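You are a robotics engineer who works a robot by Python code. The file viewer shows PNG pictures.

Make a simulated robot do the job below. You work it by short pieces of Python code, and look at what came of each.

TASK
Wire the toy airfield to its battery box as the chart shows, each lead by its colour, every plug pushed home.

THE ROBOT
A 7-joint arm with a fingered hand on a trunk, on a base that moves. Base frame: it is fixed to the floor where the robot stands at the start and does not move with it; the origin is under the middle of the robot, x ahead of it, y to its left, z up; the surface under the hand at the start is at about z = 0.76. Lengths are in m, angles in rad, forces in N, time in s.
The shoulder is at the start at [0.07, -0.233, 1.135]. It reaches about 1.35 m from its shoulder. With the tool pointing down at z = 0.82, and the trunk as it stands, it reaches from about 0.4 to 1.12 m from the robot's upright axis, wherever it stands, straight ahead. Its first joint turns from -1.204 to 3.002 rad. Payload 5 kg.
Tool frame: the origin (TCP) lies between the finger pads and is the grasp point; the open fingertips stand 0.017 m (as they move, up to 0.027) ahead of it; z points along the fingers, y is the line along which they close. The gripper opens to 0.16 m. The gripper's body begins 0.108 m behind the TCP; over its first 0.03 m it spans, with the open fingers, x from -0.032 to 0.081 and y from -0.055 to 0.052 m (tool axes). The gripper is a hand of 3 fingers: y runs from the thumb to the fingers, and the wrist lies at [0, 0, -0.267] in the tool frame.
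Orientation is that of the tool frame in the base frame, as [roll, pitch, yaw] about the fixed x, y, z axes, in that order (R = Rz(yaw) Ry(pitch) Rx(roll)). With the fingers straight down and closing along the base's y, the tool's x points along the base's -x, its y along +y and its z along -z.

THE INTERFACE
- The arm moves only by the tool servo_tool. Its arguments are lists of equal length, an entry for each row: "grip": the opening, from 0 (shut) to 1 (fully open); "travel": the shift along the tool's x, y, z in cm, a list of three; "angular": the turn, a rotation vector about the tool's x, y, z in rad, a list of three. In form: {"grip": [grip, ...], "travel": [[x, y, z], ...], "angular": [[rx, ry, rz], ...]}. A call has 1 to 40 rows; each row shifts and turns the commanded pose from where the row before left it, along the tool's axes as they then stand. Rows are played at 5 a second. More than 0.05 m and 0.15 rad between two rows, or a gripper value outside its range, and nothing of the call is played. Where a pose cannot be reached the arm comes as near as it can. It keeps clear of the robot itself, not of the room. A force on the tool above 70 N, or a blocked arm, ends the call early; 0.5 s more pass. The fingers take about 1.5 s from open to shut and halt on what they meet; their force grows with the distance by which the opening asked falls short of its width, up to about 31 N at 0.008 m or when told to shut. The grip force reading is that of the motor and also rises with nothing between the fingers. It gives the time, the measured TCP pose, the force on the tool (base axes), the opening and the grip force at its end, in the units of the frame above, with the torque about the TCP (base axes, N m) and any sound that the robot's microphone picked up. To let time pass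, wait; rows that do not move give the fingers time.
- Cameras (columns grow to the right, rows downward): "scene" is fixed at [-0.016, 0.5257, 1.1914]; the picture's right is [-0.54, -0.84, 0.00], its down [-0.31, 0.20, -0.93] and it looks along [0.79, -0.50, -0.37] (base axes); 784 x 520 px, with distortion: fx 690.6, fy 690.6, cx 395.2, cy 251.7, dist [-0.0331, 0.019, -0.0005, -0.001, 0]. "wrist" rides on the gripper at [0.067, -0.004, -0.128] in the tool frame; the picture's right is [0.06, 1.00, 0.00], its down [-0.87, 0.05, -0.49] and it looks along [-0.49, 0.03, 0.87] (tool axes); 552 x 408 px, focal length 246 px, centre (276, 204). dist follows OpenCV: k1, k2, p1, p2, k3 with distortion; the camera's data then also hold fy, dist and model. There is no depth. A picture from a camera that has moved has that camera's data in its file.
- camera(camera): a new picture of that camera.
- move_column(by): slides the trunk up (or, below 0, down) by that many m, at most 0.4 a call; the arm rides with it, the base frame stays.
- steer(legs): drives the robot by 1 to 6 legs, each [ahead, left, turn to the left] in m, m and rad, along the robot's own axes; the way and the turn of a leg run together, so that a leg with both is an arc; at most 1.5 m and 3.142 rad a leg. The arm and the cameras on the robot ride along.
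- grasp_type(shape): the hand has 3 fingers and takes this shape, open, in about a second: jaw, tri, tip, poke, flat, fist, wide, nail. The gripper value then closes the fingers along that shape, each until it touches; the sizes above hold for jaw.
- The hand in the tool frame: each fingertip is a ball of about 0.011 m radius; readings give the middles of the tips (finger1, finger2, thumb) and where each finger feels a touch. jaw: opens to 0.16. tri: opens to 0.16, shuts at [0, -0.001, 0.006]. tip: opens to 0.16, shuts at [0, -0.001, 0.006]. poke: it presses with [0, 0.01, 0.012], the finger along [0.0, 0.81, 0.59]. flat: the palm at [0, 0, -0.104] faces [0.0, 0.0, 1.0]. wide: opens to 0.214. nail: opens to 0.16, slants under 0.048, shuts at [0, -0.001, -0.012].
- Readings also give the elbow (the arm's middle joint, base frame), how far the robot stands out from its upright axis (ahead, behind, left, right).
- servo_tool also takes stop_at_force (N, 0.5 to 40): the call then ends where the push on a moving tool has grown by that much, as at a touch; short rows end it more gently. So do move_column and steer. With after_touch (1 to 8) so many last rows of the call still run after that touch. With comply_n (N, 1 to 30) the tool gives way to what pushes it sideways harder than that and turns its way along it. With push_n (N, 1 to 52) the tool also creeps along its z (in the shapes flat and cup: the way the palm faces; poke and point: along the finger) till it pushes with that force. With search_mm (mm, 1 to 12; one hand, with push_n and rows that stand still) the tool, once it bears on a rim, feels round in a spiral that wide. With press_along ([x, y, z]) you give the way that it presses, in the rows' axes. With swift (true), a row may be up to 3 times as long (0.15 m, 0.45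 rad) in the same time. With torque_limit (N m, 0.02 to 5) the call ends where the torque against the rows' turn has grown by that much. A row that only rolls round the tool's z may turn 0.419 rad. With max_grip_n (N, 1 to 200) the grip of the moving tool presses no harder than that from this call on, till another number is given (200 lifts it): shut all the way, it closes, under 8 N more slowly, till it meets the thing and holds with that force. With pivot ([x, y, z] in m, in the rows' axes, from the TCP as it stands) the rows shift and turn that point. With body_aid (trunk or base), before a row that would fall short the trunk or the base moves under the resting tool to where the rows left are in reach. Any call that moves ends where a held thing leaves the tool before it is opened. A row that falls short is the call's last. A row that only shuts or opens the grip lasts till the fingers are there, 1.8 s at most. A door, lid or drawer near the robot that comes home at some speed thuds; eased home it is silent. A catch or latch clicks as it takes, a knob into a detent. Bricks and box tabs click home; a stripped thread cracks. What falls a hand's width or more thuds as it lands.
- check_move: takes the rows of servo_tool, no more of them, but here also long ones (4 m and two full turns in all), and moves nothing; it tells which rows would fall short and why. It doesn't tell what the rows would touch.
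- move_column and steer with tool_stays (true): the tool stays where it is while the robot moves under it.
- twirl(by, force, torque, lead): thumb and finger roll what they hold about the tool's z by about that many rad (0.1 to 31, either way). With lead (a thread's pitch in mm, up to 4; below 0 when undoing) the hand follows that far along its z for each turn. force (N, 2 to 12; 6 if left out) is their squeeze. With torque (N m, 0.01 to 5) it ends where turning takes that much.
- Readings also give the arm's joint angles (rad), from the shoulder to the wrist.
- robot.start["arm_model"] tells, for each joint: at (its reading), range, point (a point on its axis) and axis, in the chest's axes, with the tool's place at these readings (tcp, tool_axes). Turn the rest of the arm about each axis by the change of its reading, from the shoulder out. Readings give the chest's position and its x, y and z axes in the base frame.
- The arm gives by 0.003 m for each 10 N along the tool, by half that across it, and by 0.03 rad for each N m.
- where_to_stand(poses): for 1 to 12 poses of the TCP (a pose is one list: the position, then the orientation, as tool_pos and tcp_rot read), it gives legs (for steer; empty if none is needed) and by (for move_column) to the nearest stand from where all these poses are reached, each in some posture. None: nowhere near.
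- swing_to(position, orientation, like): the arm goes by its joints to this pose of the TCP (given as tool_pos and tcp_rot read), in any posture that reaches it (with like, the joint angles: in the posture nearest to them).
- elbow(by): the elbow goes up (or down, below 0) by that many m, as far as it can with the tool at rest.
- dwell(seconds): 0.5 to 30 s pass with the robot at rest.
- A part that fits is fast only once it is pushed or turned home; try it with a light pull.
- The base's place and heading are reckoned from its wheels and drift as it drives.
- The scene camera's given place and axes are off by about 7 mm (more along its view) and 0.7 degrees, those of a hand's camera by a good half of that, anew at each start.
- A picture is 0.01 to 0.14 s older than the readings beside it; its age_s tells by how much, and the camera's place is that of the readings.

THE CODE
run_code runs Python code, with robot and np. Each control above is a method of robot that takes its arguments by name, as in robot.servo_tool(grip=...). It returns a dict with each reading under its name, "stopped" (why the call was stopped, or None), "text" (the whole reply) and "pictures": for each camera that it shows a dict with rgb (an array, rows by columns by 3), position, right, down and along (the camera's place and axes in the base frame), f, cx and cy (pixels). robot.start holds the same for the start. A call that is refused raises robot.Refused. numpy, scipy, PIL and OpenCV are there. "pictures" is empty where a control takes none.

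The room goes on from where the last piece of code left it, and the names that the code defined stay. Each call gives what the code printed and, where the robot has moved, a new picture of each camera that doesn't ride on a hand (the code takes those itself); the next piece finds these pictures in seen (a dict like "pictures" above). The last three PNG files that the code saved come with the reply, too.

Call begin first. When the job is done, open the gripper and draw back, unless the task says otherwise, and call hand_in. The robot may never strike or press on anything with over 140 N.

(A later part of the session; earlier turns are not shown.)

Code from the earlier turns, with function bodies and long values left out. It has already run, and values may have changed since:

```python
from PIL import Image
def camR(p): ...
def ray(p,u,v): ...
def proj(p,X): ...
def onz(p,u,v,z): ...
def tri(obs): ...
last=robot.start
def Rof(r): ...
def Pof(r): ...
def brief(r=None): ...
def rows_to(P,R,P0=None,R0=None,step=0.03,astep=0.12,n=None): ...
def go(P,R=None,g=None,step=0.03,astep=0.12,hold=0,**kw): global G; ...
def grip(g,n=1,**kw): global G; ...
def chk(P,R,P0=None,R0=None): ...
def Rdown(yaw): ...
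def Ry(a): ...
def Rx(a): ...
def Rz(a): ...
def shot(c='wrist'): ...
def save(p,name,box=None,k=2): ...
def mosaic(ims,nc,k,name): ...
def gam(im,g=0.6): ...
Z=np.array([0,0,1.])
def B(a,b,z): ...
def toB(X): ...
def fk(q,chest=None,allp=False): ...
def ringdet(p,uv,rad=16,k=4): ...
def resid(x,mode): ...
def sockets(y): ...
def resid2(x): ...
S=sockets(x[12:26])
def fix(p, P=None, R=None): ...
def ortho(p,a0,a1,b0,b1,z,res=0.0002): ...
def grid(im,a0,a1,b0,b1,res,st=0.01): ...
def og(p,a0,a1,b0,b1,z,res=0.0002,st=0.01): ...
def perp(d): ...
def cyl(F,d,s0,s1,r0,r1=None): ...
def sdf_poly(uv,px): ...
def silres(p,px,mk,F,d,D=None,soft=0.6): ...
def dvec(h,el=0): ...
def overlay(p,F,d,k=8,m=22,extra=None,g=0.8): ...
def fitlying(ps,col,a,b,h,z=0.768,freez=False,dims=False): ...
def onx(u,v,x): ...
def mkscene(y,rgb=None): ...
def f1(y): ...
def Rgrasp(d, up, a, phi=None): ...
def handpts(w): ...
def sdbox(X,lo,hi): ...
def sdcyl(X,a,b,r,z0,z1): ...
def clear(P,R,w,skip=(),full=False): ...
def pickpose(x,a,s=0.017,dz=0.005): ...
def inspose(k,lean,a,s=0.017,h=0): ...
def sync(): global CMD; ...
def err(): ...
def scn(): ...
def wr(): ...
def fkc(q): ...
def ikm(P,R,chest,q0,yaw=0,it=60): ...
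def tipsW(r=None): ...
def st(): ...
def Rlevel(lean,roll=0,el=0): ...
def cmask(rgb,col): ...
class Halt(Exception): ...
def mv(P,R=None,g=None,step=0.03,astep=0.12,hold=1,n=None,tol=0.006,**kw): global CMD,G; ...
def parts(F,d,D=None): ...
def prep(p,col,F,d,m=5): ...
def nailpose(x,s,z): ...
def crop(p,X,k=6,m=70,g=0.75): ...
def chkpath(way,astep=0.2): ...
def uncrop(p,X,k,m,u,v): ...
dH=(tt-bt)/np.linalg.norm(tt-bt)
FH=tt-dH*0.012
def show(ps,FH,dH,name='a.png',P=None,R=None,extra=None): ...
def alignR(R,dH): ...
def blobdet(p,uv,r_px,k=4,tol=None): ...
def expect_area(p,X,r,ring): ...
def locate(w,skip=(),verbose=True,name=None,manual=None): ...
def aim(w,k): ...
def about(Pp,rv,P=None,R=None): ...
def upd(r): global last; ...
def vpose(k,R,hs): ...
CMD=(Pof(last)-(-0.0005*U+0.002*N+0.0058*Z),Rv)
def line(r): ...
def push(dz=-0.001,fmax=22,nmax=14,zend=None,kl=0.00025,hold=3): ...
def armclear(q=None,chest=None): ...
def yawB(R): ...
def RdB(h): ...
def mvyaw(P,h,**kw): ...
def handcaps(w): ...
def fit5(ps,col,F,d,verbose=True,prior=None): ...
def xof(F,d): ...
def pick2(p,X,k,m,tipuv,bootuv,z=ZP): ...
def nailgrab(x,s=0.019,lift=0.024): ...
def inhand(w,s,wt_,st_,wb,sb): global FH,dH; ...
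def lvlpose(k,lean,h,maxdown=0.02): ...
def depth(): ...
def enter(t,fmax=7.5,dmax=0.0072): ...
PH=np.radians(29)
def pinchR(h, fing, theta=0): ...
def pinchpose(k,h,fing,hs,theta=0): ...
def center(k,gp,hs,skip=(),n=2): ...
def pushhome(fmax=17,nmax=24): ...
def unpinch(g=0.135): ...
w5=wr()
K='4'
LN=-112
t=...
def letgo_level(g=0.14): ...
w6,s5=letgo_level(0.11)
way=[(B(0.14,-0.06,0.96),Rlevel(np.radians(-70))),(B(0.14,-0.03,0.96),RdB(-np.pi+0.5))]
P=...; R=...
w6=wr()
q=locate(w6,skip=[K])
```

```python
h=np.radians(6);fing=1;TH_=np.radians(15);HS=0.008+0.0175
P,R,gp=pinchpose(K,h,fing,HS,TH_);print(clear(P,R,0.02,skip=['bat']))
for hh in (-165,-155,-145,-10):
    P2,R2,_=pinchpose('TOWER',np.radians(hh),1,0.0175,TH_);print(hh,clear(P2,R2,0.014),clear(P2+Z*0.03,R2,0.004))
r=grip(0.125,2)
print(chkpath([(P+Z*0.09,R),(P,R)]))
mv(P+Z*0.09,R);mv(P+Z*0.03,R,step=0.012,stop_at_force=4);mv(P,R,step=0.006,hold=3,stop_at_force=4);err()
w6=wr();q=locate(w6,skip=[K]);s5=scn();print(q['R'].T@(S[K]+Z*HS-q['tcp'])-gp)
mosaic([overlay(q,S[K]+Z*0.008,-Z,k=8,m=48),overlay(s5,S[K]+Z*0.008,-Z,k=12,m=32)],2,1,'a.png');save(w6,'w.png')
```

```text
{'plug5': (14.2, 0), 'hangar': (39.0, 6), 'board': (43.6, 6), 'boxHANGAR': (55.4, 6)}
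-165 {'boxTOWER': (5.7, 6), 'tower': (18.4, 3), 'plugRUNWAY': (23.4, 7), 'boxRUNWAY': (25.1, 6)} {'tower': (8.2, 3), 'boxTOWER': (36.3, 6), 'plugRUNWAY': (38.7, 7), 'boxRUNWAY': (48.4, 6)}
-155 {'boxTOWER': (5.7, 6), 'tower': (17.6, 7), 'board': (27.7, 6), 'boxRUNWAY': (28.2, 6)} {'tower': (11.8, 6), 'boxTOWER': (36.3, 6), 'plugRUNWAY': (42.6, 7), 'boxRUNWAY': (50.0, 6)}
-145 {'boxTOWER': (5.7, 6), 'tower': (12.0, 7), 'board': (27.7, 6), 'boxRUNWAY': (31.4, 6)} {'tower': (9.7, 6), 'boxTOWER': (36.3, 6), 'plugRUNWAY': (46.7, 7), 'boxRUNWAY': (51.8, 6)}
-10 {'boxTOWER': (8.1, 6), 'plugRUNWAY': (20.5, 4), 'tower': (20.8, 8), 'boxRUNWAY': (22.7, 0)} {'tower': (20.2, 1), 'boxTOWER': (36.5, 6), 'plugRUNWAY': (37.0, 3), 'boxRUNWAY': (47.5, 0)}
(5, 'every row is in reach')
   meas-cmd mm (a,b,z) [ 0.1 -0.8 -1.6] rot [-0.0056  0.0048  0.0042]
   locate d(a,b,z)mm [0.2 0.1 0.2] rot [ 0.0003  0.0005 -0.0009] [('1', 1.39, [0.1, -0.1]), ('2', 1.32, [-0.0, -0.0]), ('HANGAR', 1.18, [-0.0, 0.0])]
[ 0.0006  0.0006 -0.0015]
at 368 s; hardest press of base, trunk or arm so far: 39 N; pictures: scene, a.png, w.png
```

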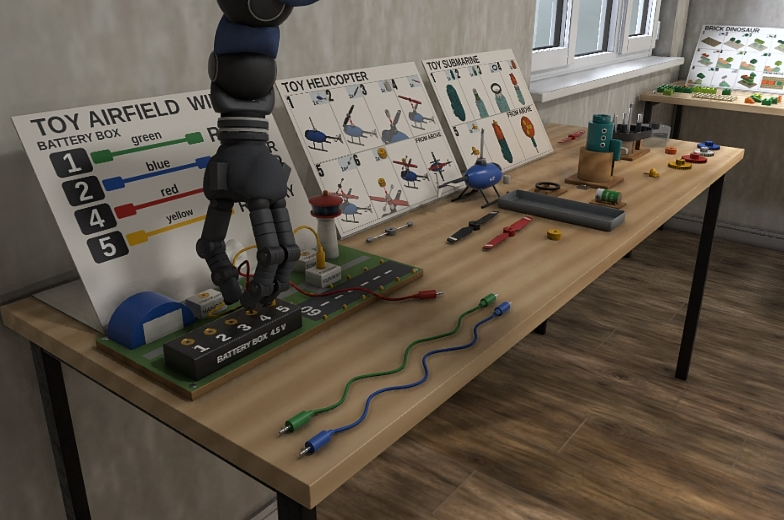

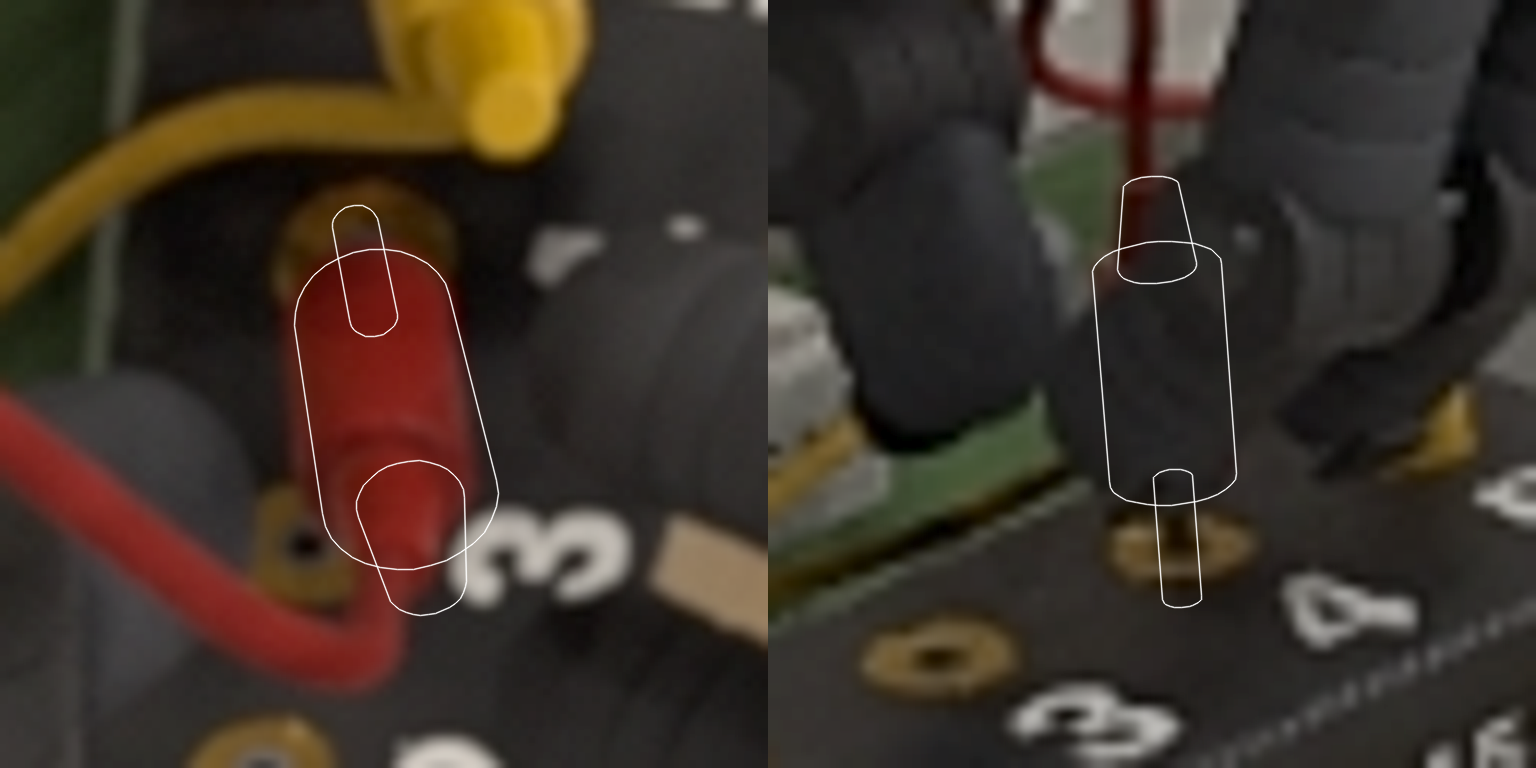

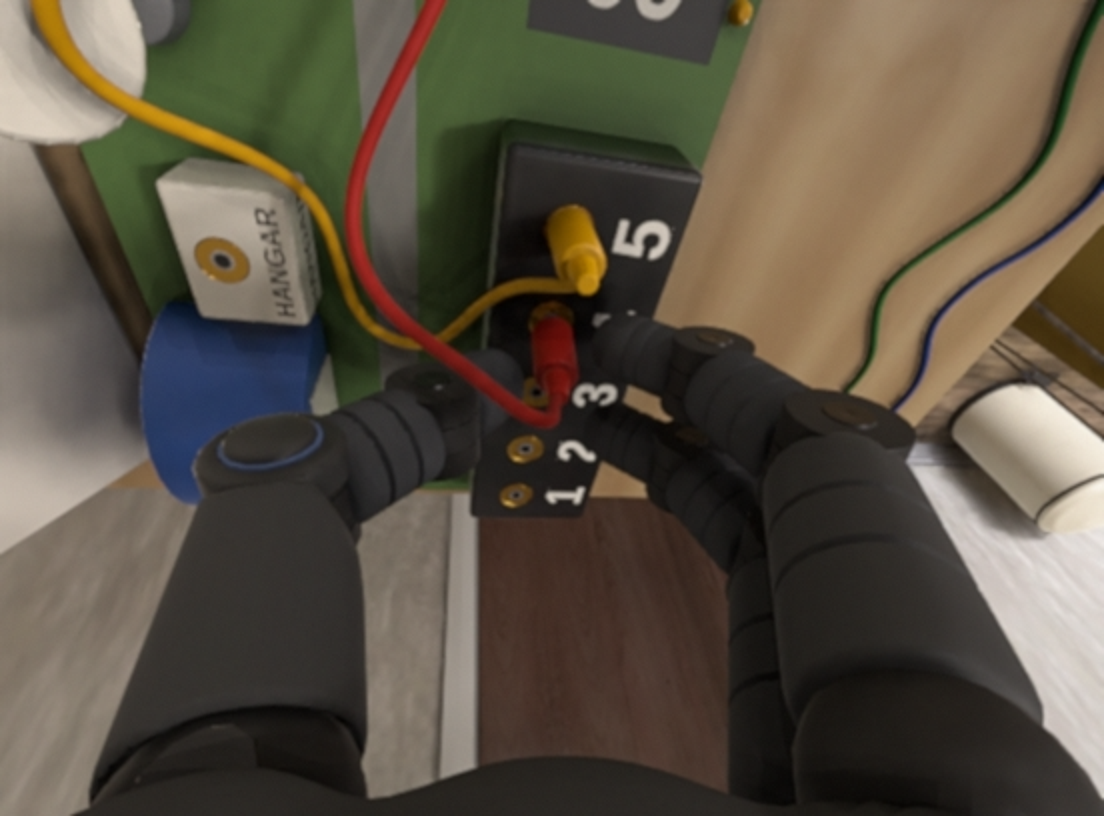

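```python
mv(CMD[0]+CMD[1]@np.array([0.0014,0.0,-0.0015]),n=1,hold=3)
def pinchinfo(fing):
    r=last;t=np.array(r['fingertips']);f=t[0 if fing>0 else 1];th=t[2];tc=r.get('touch') or [None]*3;a,b=tc[0 if fing>0 else 1],tc[2]
    if a is None or b is None: print('   no two touches',tc);return None
    c=(np.array(a)+b)/2;e=(f-th)/np.linalg.norm(f-th);xp=np.cross(e,[0,0,1])
    print('   pinch centre',(c*1000).round(1),'span',round(np.linalg.norm(f-th)*1000,1),'off line',round((c-th)@xp*1000,1),'gf',r['gripper_force']);return c
r=grip(0.0,4,max_grip_n=7);line(r);pinchinfo(1)
r=grip(0.0,3,max_grip_n=16);line(r);pinchinfo(1)
w_in=locate(wr(),skip=[K]);s_in=scn()
z0=Pof(last)[2]
for i in range(14):
    F=np.array(last['mean force']);lat=F*[1,1,0]*0.0002*(np.linalg.norm(F[:2])>1.0)
    r=mv(CMD[0]+Z*0.001+np.clip(lat,-0.0006,0.0006),n=1,hold=2,tol=0.015);line(r)
    if r['tool_pos'][2]>z0+0.008 or r['mean force'][2]<-13: break
pinchinfo(1)
w6=wr();q=locate(w6,skip=[K]);s5=scn()
FH=w_in['R'].T@(S[K]+Z*0.008-w_in['tcp']);dH=w_in['R'].T@-Z
show([w_in,s_in],FH,dH,'a.png');show([q,s5],FH,dH,'b.png')
```

```text
pos [ 91.1   0.2 834.2] cmdz 835.8 F [0.05, -0.07, 0.06] T [0.0, 0.0, 0.02] gf 7.3 op 0.0066 [[0.0111, 0.0071, 0.0067], None, [0.0049, -0.0036, 0.0041]]
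   pinch centre [8.  1.8 5.4] span 31.3 off line 0.0 gf 7.3
   pos [ 91.1   0.2 834.3] cmdz 835.8 F [0.0, -0.42, -0.14] T [-0.03, 0.0, -0.03] gf 15.8 op 0.003 [[0.0121, 0.0082, 0.0054], None, [0.0031, -0.0032, 0.0045]]
   pinch centre [7.6 2.5 4.9] span 30.1 off line -0.5 gf 15.8
   locate d(a,b,z)mm [-0.1 -0.9  0.3] rot [ 0.0008  0.0004 -0.0003] [('1', 1.36, [-0.1, 0.1]), ('2', 0.93, [1.2, -0.7]), ('HANGAR', 1.19, [-0.2, 0.1]), ('L00', np.float64(1.12), [0.0, 0.4])]
   pos [ 91.3   0.  833.3] cmdz 836.8 F [-0.54, -0.33, 0.01] T [-0.02, 0.02, -0.01] gf 16.5 op 0.0033 [[0.0124, 0.0078, 0.0051], None, [0.0034, -0.0027, 0.0042]]
   pos [ 91.8   0.7 835.3] cmdz 837.8 F [-0.71, -1.0, 0.19] T [-0.02, 0.02, -0.02] gf 15.8 op 0.0033 [[0.0124, 0.0083, 0.0057], None, [0.0031, -0.0034, 0.0043]]
   pos [ 91.3   1.1 836.4] cmdz 838.8 F [-0.78, -0.75, -0.73] T [-0.04, 0.07, -0.02] gf 16.5 op 0.0027 [[0.0131, 0.0076, 0.0059], None, [0.0033, -0.0024, 0.0044]]
   pos [ 90.9   1.  838.4] cmdz 839.8 F [-0.37, -0.54, 0.18] T [-0.02, -0.02, 0.04] gf 16.3 op 0.0026 [[0.0127, 0.0076, 0.0063], None, [0.0026, -0.0031, 0.0046]]
   pos [ 91.3   1.9 838.5] cmdz 840.8 F [-0.04, -0.11, 0.01] T [-0.01, 0.02, 0.01] gf 16.8 op 0.0026 [[0.011, 0.0071, 0.0059], None, [0.0029, -0.0024, 0.0047]]
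   pos [ 90.5  -0.5 838.9] cmdz 841.8 F [-0.21, 0.16, 0.12] T [0.0, 0.01, 0.0] gf 16.2 op 0.0023 [[0.0125, 0.0065, 0.0065], None, [0.0032, -0.0042, 0.0056]]
   pos [ 91.    1.1 840.9] cmdz 842.8 F [-0.27, -0.29, -0.26] T [0.04, -0.01, 0.0] gf 16.0 op 0.0023 [[0.0119, 0.0073, 0.0056], None, [0.0025, -0.0041, 0.0051]]
   pos [ 91.8  -0.4 840.8] cmdz 843.8 F [-0.01, 0.08, 0.09] T [0.0, 0.01, -0.01] gf 16.2 op 0.0023 [[0.0122, 0.0076, 0.0061], None, [0.0025, -0.0042, 0.0046]]
   pos [ 91.6  -0.1 843.3] cmdz 844.8 F [-0.39, -0.04, -0.22] T [-0.02, 0.01, -0.04] gf 15.8 op 0.0023 [[0.0125, 0.0067, 0.0056], None, [0.0022, -0.0038, 0.0044]]
   pinch centre [7.4 1.5 5. ] span 30.2 off line 0.0 gf 15.8
   locate d(a,b,z)mm [-0.  -0.5  0.1] rot [-0.0001  0.0001 -0.0001] [('HANGAR', 1.19, [0.0, 0.0]), ('L00', np.float64(1.17), [0.0, -0.0])]
at 377 s; hardest press of base, trunk or arm so far: 39 N; pictures: scene, a.png, b.png
```

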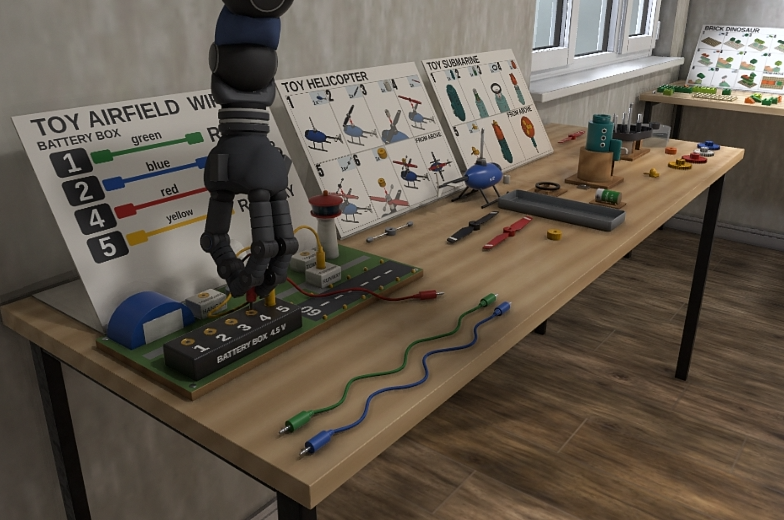

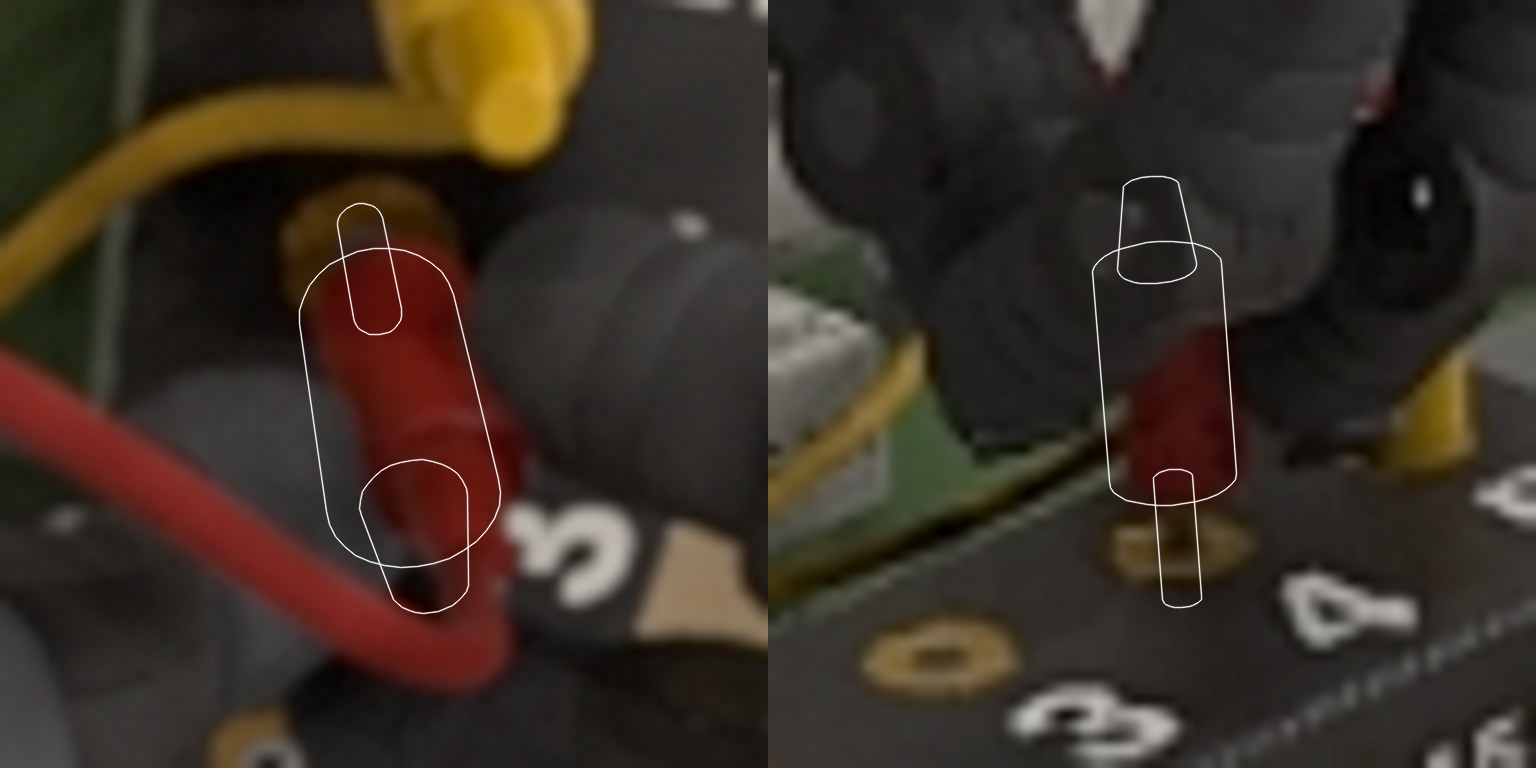

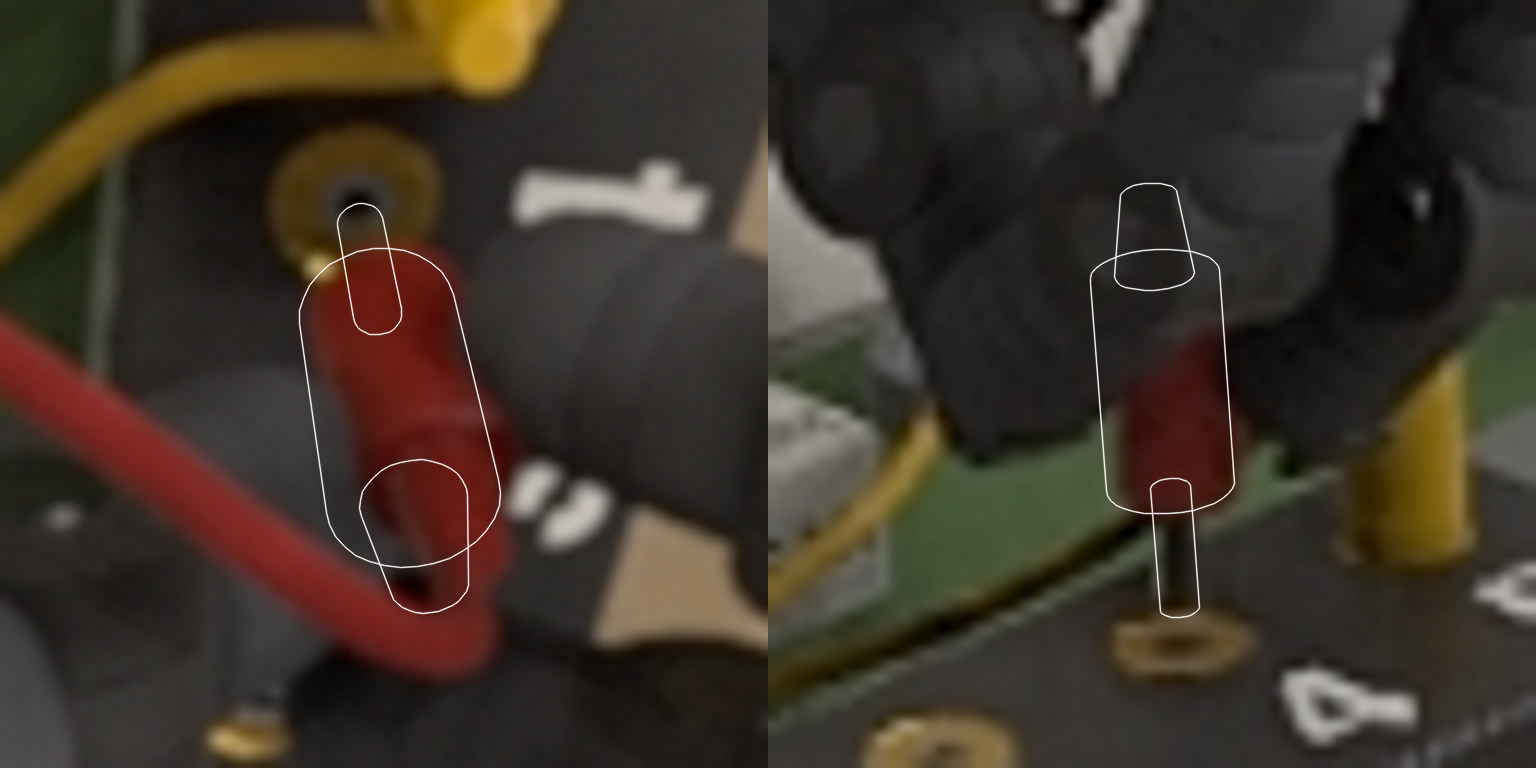

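```python
def pmove(Pg,h,step=0.012,astep=0.08,hold=2,**kw):
    # move the pinch point to Pg with heading h
    R=pinchR(h,fing,TH_);return mv(Pg-R@gp,R,step=step,astep=astep,hold=hold,**kw)
views2=[]
pmove(B(0.10,0.0,0.90),h);line(last);views2.append((wr(),scn()))
pmove(B(0.19,-0.01,0.94),np.radians(-75));line(last);views2.append((wr(),scn()))
pmove(B(0.25,0.02,0.95),np.radians(-155));line(last);views2.append((wr(),scn()));pinchinfo(1)
mosaic([overlay(w,w['tcp']+w['R']@FH,w['R']@dH,k=6,m=44) for w,s in views2]+[overlay(s,w['tcp']+w['R']@FH,w['R']@dH,k=8,m=33) for w,s in views2],3,1,'a.png')
```

```text
pos [ 93.5   1.  904.5] cmdz 906.7 F [0.25, -0.11, -0.08] T [0.02, -0.01, 0.02] gf 16.4 op 0.0023 [[0.0125, 0.0075, 0.0058], None, [0.0029, -0.0031, 0.0045]]
   pos [186.8  -3.6 946.1] cmdz 946.7 F [-0.19, 0.36, -0.28] T [0.0, 0.01, -0.01] gf 15.4 op 0.0025 [[0.0122, 0.0074, 0.0062], None, [0.0029, -0.0042, 0.0042]]
   pos [255.6  24.8 954.6] cmdz 956.7 F [-0.13, 0.05, -0.5] T [0.01, 0.01, -0.01] gf 15.8 op 0.0025 [[0.0109, 0.0081, 0.0058], None, [0.0031, -0.0033, 0.0043]]
   pinch centre [7.  2.4 5. ] span 31.1 off line -0.7 gf 15.8
at 387 s; hardest press of base, trunk or arm so far: 39 N; pictures: scene, a.png
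```

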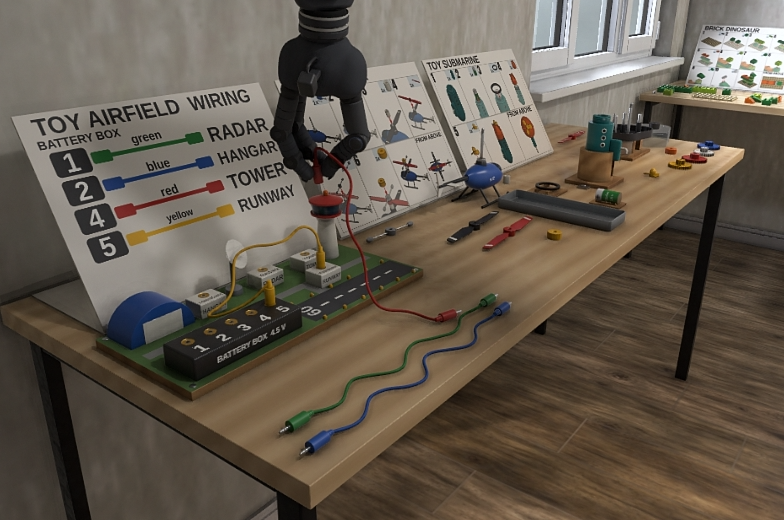

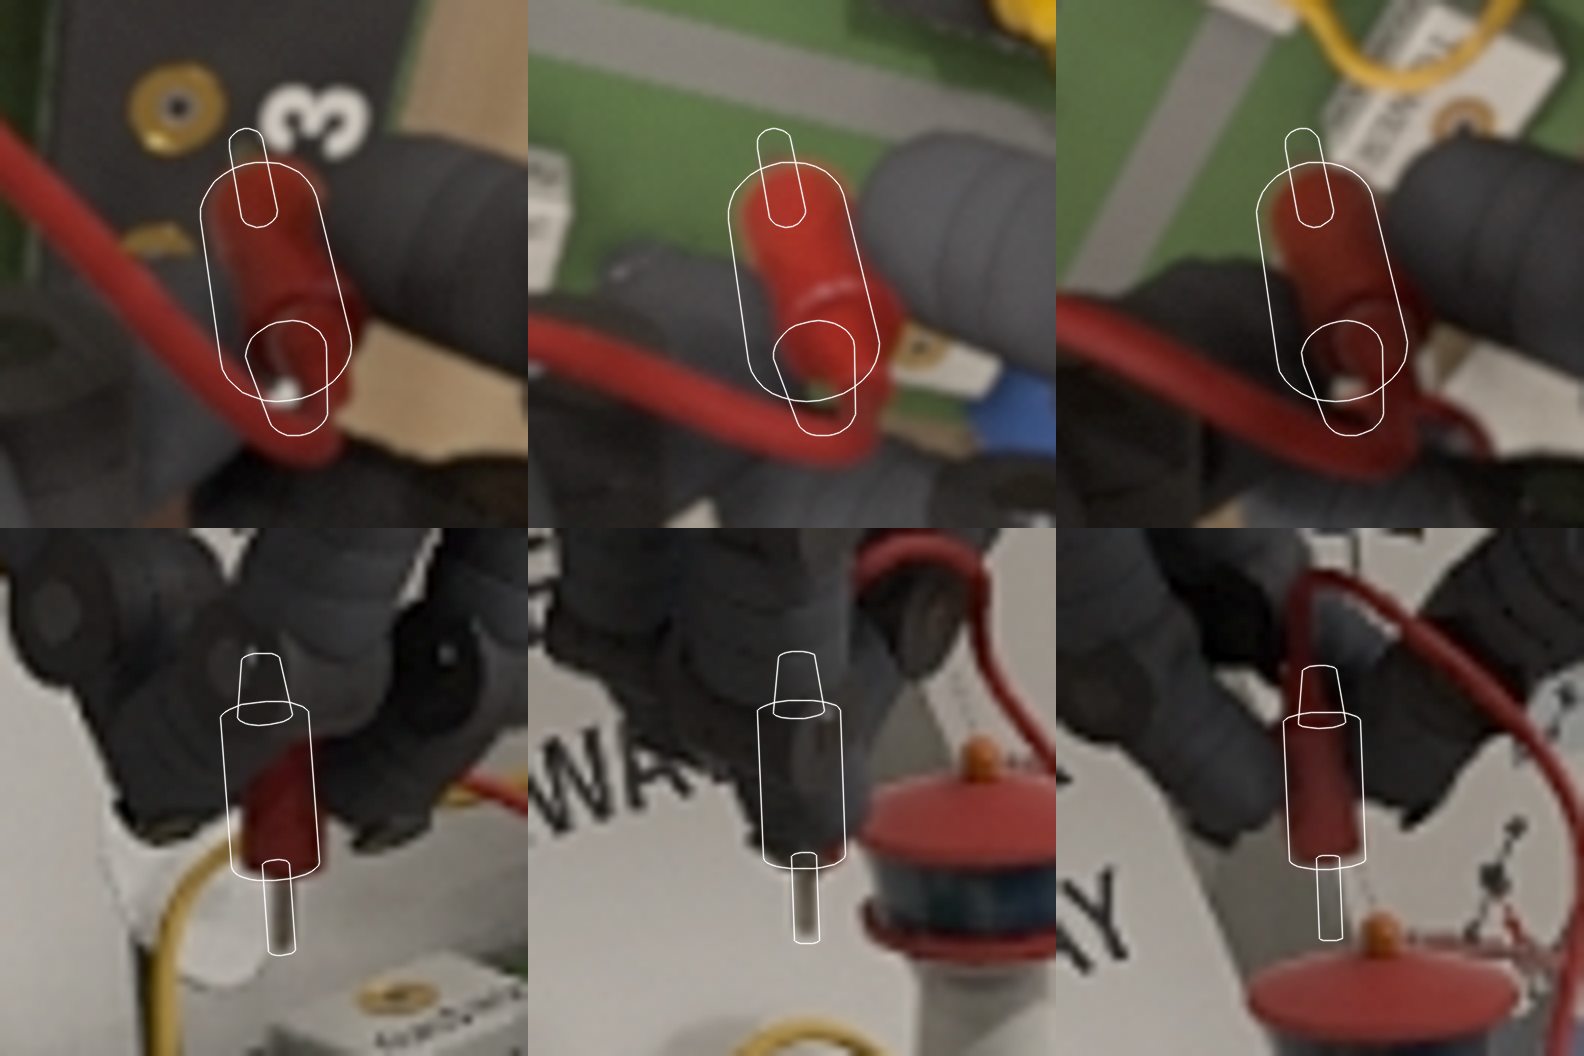

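```python
tipH=FH+dH*0.014-dH*0.0006
cH=np.array([0.0073,0.0021,0.0051]);dH=(tipH-cH)/np.linalg.norm(tipH-cH);FH=tipH-dH*0.014;print(dH,FH)
mosaic([overlay(w,w['tcp']+w['R']@FH,w['R']@dH,k=6,m=44) for w,s in views2]+[overlay(s,w['tcp']+w['R']@FH,w['R']@dH,k=8,m=33) for w,s in views2],3,1,'b.png')
def tpose(k,h,ht):
    R=alignR(pinchR(h,fing,TH_),dH);return S[k]+Z*ht-R@(FH+dH*0.014),R
K='TOWER';h=np.radians(-153)
P,R=tpose(K,h,0)
for dz in (-0.014,0.0,0.02,0.04,0.06,0.08): print(dz,clear(P+Z*dz,R,0.004))
print(chkpath([(P+Z*0.11,R),(P-Z*0.02,R)]))
mv(P+Z*0.11,R,step=0.012);mv(P+Z*0.012,R,step=0.008,hold=3,stop_at_force=3);err();line(last)
w6=wr();q=locate(w6);t=aim(q,K);s5=scn()
show([q,s5],FH,dH,extra=[S[K]])
```

```text
[ 0.203  -0.1971  0.9591] [ 0.0106 -0.0011  0.0206]
-0.014 {'boxTOWER': (3.2, 6), 'tower': (17.2, 7), 'board': (25.2, 6), 'boxRUNWAY': (28.6, 6)}
0.0 {'tower': (14.1, 3), 'boxTOWER': (17.2, 6), 'plugRUNWAY': (34.7, 7), 'boxRUNWAY': (36.0, 6)}
0.02 {'tower': (11.1, 6), 'boxTOWER': (37.2, 6), 'plugRUNWAY': (43.0, 7), 'boxRUNWAY': (50.1, 6)}
0.04 {'tower': (11.1, 6), 'plugRUNWAY': (51.5, 6), 'boxTOWER': (57.2, 6), 'boxRUNWAY': (66.9, 6)}
0.06 {'tower': (11.5, 6), 'plugRUNWAY': (62.7, 6), 'boxTOWER': (77.2, 6), 'chart': (84.3, 3)}
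0.08 {'tower': (21.7, 6), 'plugRUNWAY': (77.0, 6), 'chart': (94.5, 3), 'boxTOWER': (97.2, 6)}
(5, 'every row is in reach')
   meas-cmd mm (a,b,z) [-0.6  0.1 -0.3] rot [ 0.003  -0.0025 -0.0006]
   pos [302.9 102.2 842. ] cmdz 842.3 F [0.17, 0.04, -0.35] T [0.03, -0.01, 0.0] gf 15.9 op 0.0025 [[0.0113, 0.0073, 0.0062], None, [0.0031, -0.0024, 0.0048]]
   locate d(a,b,z)mm [ 1.4  0.7 -0. ] rot [0.0003 0.0003 0.0002] [('RADAR', 1.19, [-0.0, 0.1]), ('TOWER', 1.15, [0.3, -0.2]), ('L21', np.float64(1.18), [-0.4, 0.1]), ('L31', np.float64(1.16), [-0.3, -0.0]), ('L41', np.float64(1.14), [0.0, 0.1]), ('L51', np.float64(1.2), [-0.0, -0.3])]
   tip-socket (a,b,z) mm [ 1.   0.7 11.1] tilt [ 0.004 -0.003]
at 395 s; hardest press of base, trunk or arm so far: 39 N; pictures: scene, b.png, a.png
```

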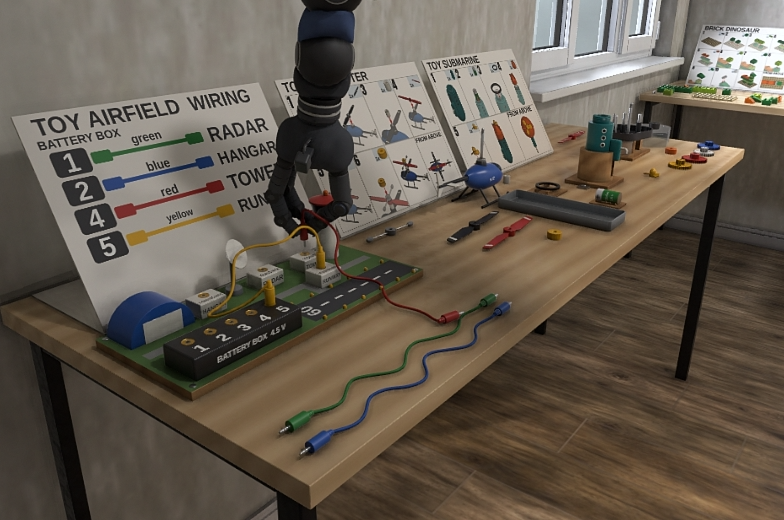

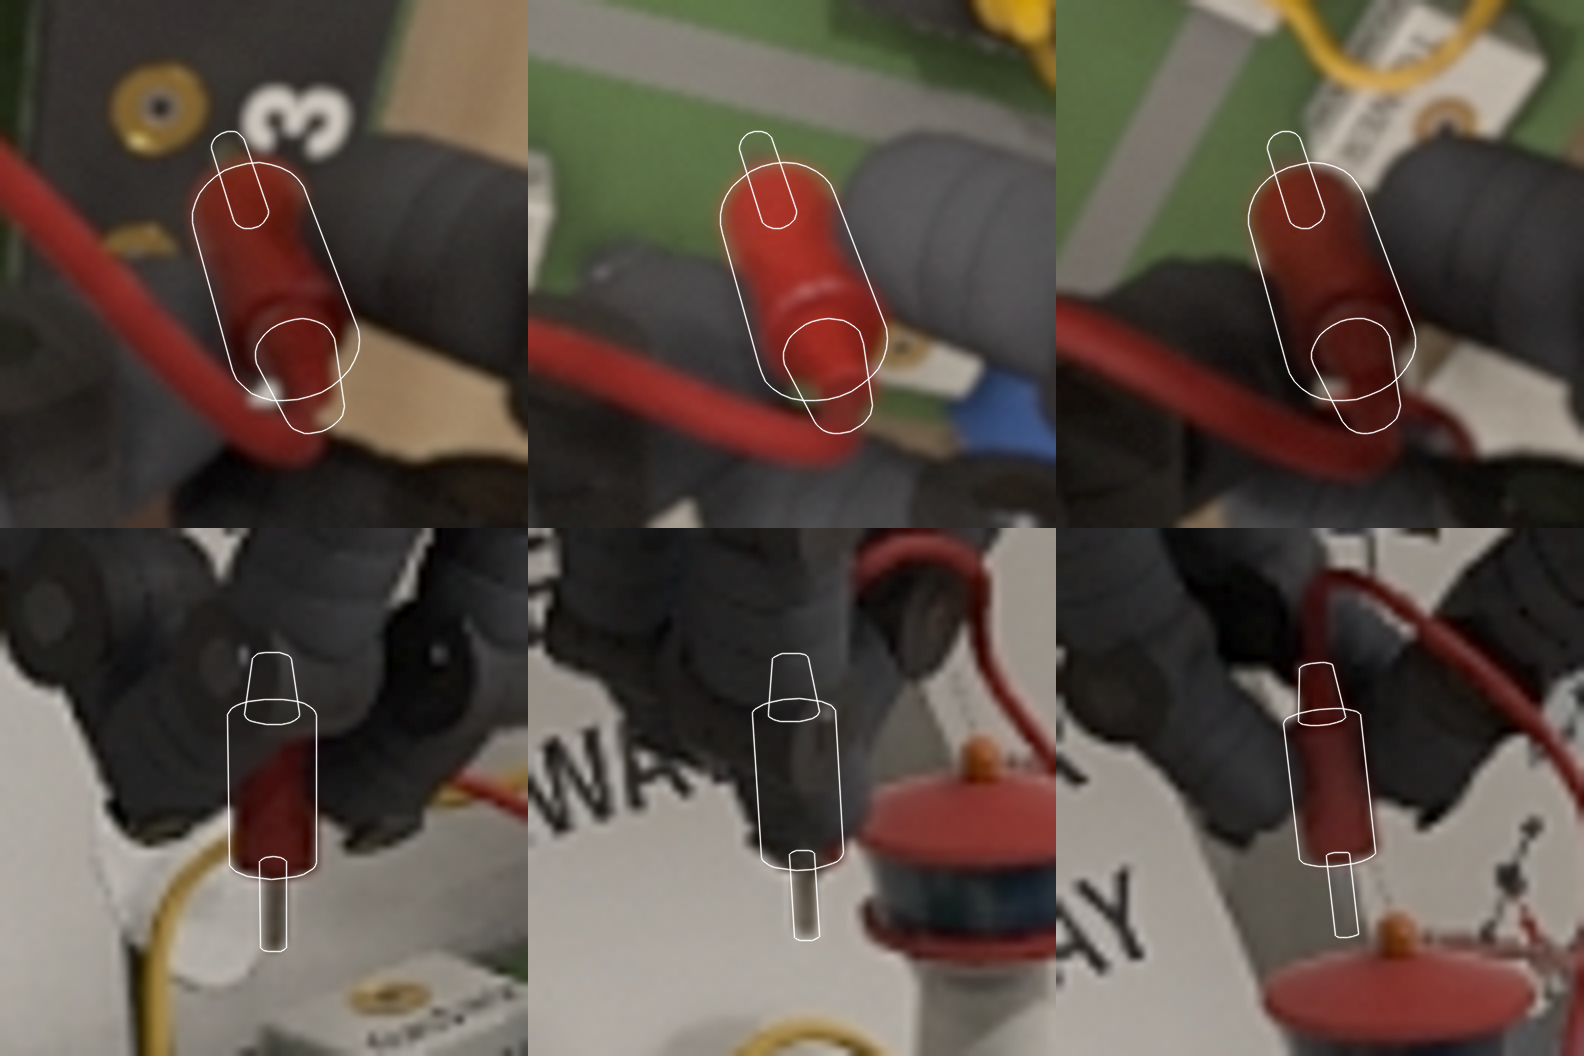

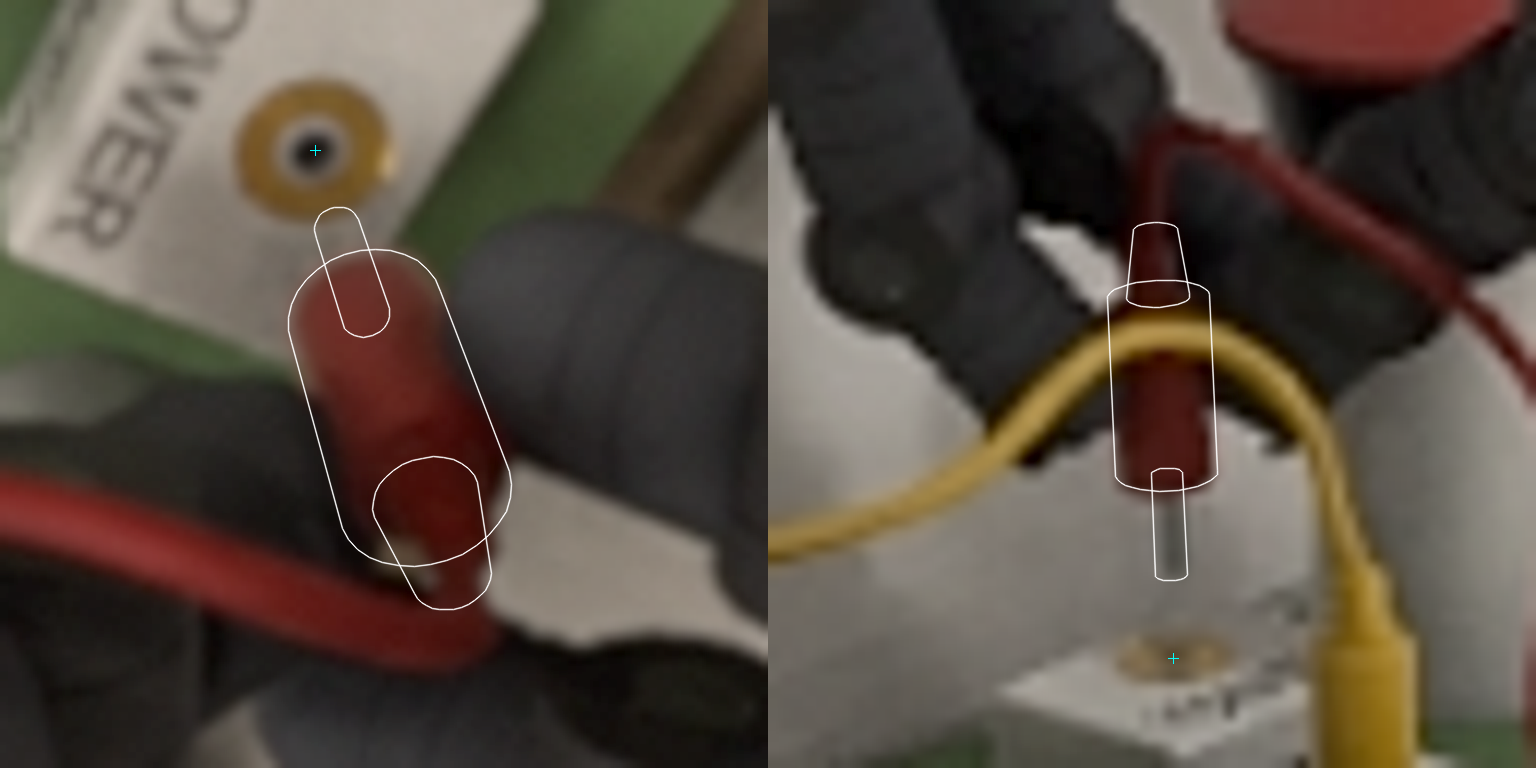

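```python
FH=FH-0.0005*np.array([np.cos(PH),-np.sin(PH),0])
t=aim(q,K)
def enter(t,fmax=7.5,dmax=0.0072):
    mv(CMD[0]-t+Z*0.0025,step=0.002,hold=3);
    w6=wr();q=locate(w6,verbose=False);t=aim(q,K);dz0=depth()+t[2]
    mv(CMD[0]-t*[0.8,0.8,0],n=1,hold=1)
    for i in range(20):
        F=np.array(last.get('mean force',[0,0,0]));lat=F*[1,1,0]*0.00025*(np.linalg.norm(F[:2])>0.9)
        r=mv(CMD[0]-Z*0.001+np.clip(lat,-0.0007,0.0007),n=1,hold=3,tol=0.012);dp=depth()-dz0
        print('   depth',round(dp*1000,1),'F',r['mean force'],'gf',r['gripper_force'],'arm',armclear()[0][1])
        if r['mean force'][2]>(fmax if dp>0.003 else 3) or dp>dmax or armclear()[0][1]<0.0605: break
enter(t,fmax=5,dmax=0.0055)
w6=wr();q=locate(w6,skip=[K]);t=aim(q,K);s5=scn();pinchinfo(1)
show([q,s5],FH,dH,extra=[S[K]])
```

```text
tip-socket (a,b,z) mm [ 1.3  1.1 11.2] tilt [ 0.004 -0.003]
   tip-socket (a,b,z) mm [-0.1  0.4  2.3] tilt [ 0.004 -0.001]
   depth -2.4 F [0.0, -0.1, -0.12] gf 16.2 arm 0.3326
   depth -1.2 F [0.05, -0.11, -0.01] gf 15.7 arm 0.3318
   depth 0.0 F [0.44, -0.15, 0.31] gf 16.5 arm 0.3318
   depth 1.4 F [0.3, 0.76, 0.25] gf 15.7 arm 0.3291
   depth 1.6 F [0.27, 1.15, 1.28] gf 16.0 arm 0.3293
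   depth 2.5 F [-0.18, 0.93, 1.76] gf 16.0 arm 0.3278
   depth 2.6 F [-0.38, 0.87, 2.12] gf 15.8 arm 0.3278
   depth 3.8 F [0.15, 0.01, 3.73] gf 16.0 arm 0.3276
   depth 4.1 F [-0.01, 0.44, 4.68] gf 15.9 arm 0.3261
   depth 4.6 F [-0.12, -0.15, 4.6] gf 16.4 arm 0.3262
   depth 6.3 F [-0.02, 0.06, 4.03] gf 16.7 arm 0.3239
   locate d(a,b,z)mm [0.4 0.8 0.6] rot [-0.0003  0.0019  0.0015] [('RADAR', 1.19, [0.1, 0.1]), ('L21', np.float64(1.19), [-0.3, -0.0]), ('L30', np.float64(1.09), [-0.5, 0.2]), ('L31', np.float64(1.19), [-0.0, 0.1]), ('L41', np.float64(1.1), [2.3, -1.8]), ('L51', np.float64(1.13), [0.1, -0.3])]
   tip-socket (a,b,z) mm [-0.5 -0.2 -7.1] tilt [ 0.002 -0.002]
   pinch centre [6.6 2.5 5.2] span 30.7 off line -0.6 gf 16.7
at 407 s; hardest press of base, trunk or arm so far: 39 N; pictures: scene, a.png
```

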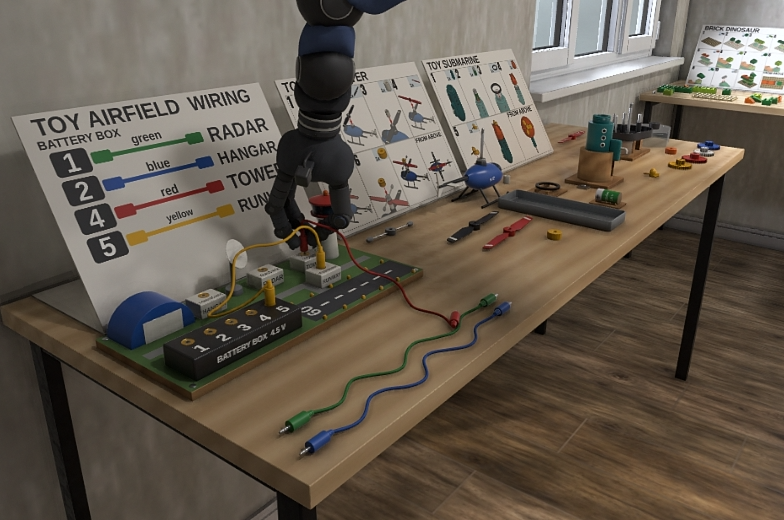

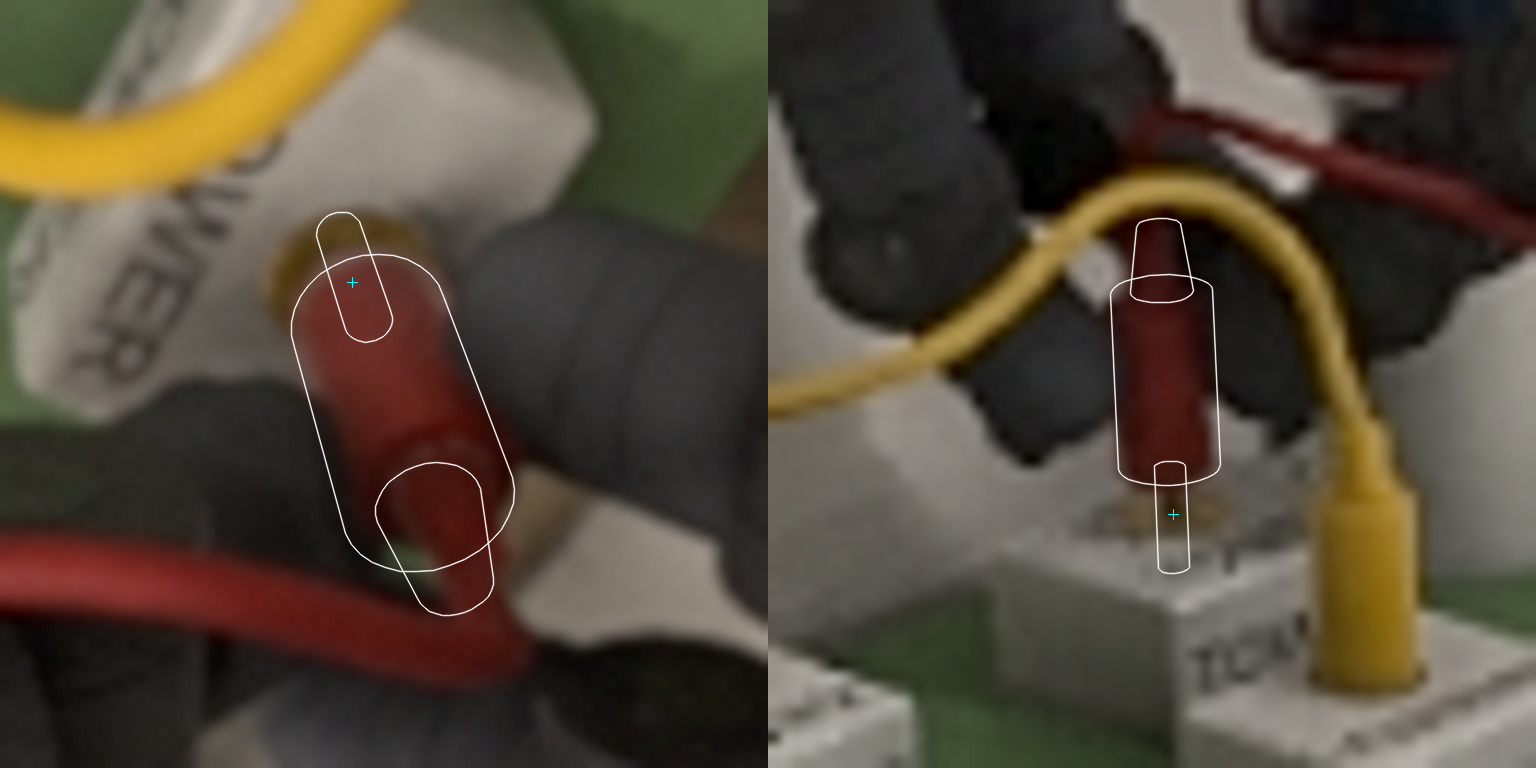

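```python
r=grip(0.0,3,max_grip_n=24);line(r);pinchinfo(1)
ok=pushhome();print(ok)
s5=scn();Image.fromarray(overlay(s5,S[K],-Z,k=14,m=32)).save('a.png')
```

```text
pos [302.5 100.1 823.1] cmdz 822.6 F [0.18, -0.76, 4.82] T [0.04, 0.0, -0.06] gf 23.5 op 0.0019 [[0.012, 0.0088, 0.0059], None, [0.0018, -0.002, 0.0044]]
   pinch centre [6.9 3.4 5.2] span 29.6 off line -0.7 gf 23.5
   pos [302.2 100.3 822.9] cmdz 821.6 F [0.0, -1.59, 5.98] T [0.06, 0.04, 0.03] gf 23.6 op 0.0019 [[0.0106, 0.0094, 0.0067], None, [0.0021, -0.0023, 0.004]]
   pos [302.2 100.5 822.7] cmdz 820.6 F [-0.15, -2.23, 8.3] T [0.03, 0.03, 0.02] gf 24.6 op 0.0019 [[0.0112, 0.0092, 0.006], None, [0.002, -0.0027, 0.0045]]
   pos [301.3 100.9 823.1] cmdz 819.6 F [-0.83, -1.37, 10.18] T [0.07, 0.03, 0.0] gf 23.6 op 0.0019 [[0.0108, 0.0093, 0.0064], None, [0.0023, -0.0024, 0.004]]
   pos [301.5 100.9 822.9] cmdz 818.6 F [-0.69, -1.17, 10.91] T [0.09, 0.04, 0.04] gf 23.8 op 0.0019 [[0.0112, 0.0092, 0.0062], None, [0.0022, -0.0019, 0.0036]]
   pos [302.8 100.7 821.8] cmdz 817.6 F [1.25, -0.01, 11.37] T [0.16, 0.0, 0.02] gf 23.6 op 0.0018 [[0.0123, 0.0091, 0.0059], None, [0.0022, -0.002, 0.0034]]
   pos [302.9 101.7 820. ] cmdz 816.6 F [0.0, -0.95, 13.09] T [0.15, 0.04, 0.02] gf 24.0 op 0.0018 [[0.011, 0.0094, 0.006], None, [0.0014, -0.0022, 0.0039]]
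   pos [302.9 101.8 819.8] cmdz 815.6 F [-0.82, -0.96, 12.98] T [0.15, 0.06, 0.03] gf 24.0 op 0.0018 [[0.0109, 0.0087, 0.0064], None, [0.0023, -0.0014, 0.0038]]
   pos [303.6 102.5 819.7] cmdz 814.6 F [-1.6, -1.29, 14.82] T [0.15, 0.05, -0.01] gf 24.4 op 0.0019 [[0.0096, 0.009, 0.0065], None, [0.0014, -0.0025, 0.0046]]
  !! heard: snap
   pos [302.6 101.9 815.8] cmdz 813.6 F [-1.18, -1.39, 11.41] T [0.08, 0.04, 0.02] gf 23.9 op 0.0018 [[0.0123, 0.0089, 0.0062], None, [0.0023, -0.0022, 0.0039]]
   pos [302.9 101.5 815.5] cmdz 812.6 F [0.78, 0.78, 10.61] T [0.17, 0.01, -0.03] gf 24.0 op 0.0018 [[0.0116, 0.0088, 0.0065], None, [0.0013, -0.002, 0.0038]]
   pos [303.4  99.5 814.3] cmdz 811.6 F [1.35, -1.02, 12.87] T [0.15, 0.04, -0.03] gf 23.9 op 0.0018 [[0.012, 0.0084, 0.0065], None, [0.0016, -0.0028, 0.004]]
   pos [303.6  99.7 814.1] cmdz 810.6 F [-0.46, -1.27, 15.93] T [0.16, -0.01, -0.01] gf 24.0 op 0.0018 [[0.0111, 0.0087, 0.0057], None, [0.0011, -0.002, 0.0042]]
   pos [303.6  99.7 814.1] cmdz 809.6 F [-0.18, -1.56, 15.29] T [0.21, 0.05, 0.01] gf 24.1 op 0.0018 [[0.011, 0.0091, 0.0065], None, [0.0017, -0.0017, 0.0039]]
   pos [304.1  99.4 814.1] cmdz 808.6 F [-0.91, -0.57, 18.41] T [0.2, 0.04, 0.05] gf 24.0 op 0.0018 [[0.012, 0.0088, 0.006], None, [0.0008, -0.0014, 0.003]]
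True
at 420 s; hardest press of base, trunk or arm so far: 39 N; pictures: scene, a.png
```

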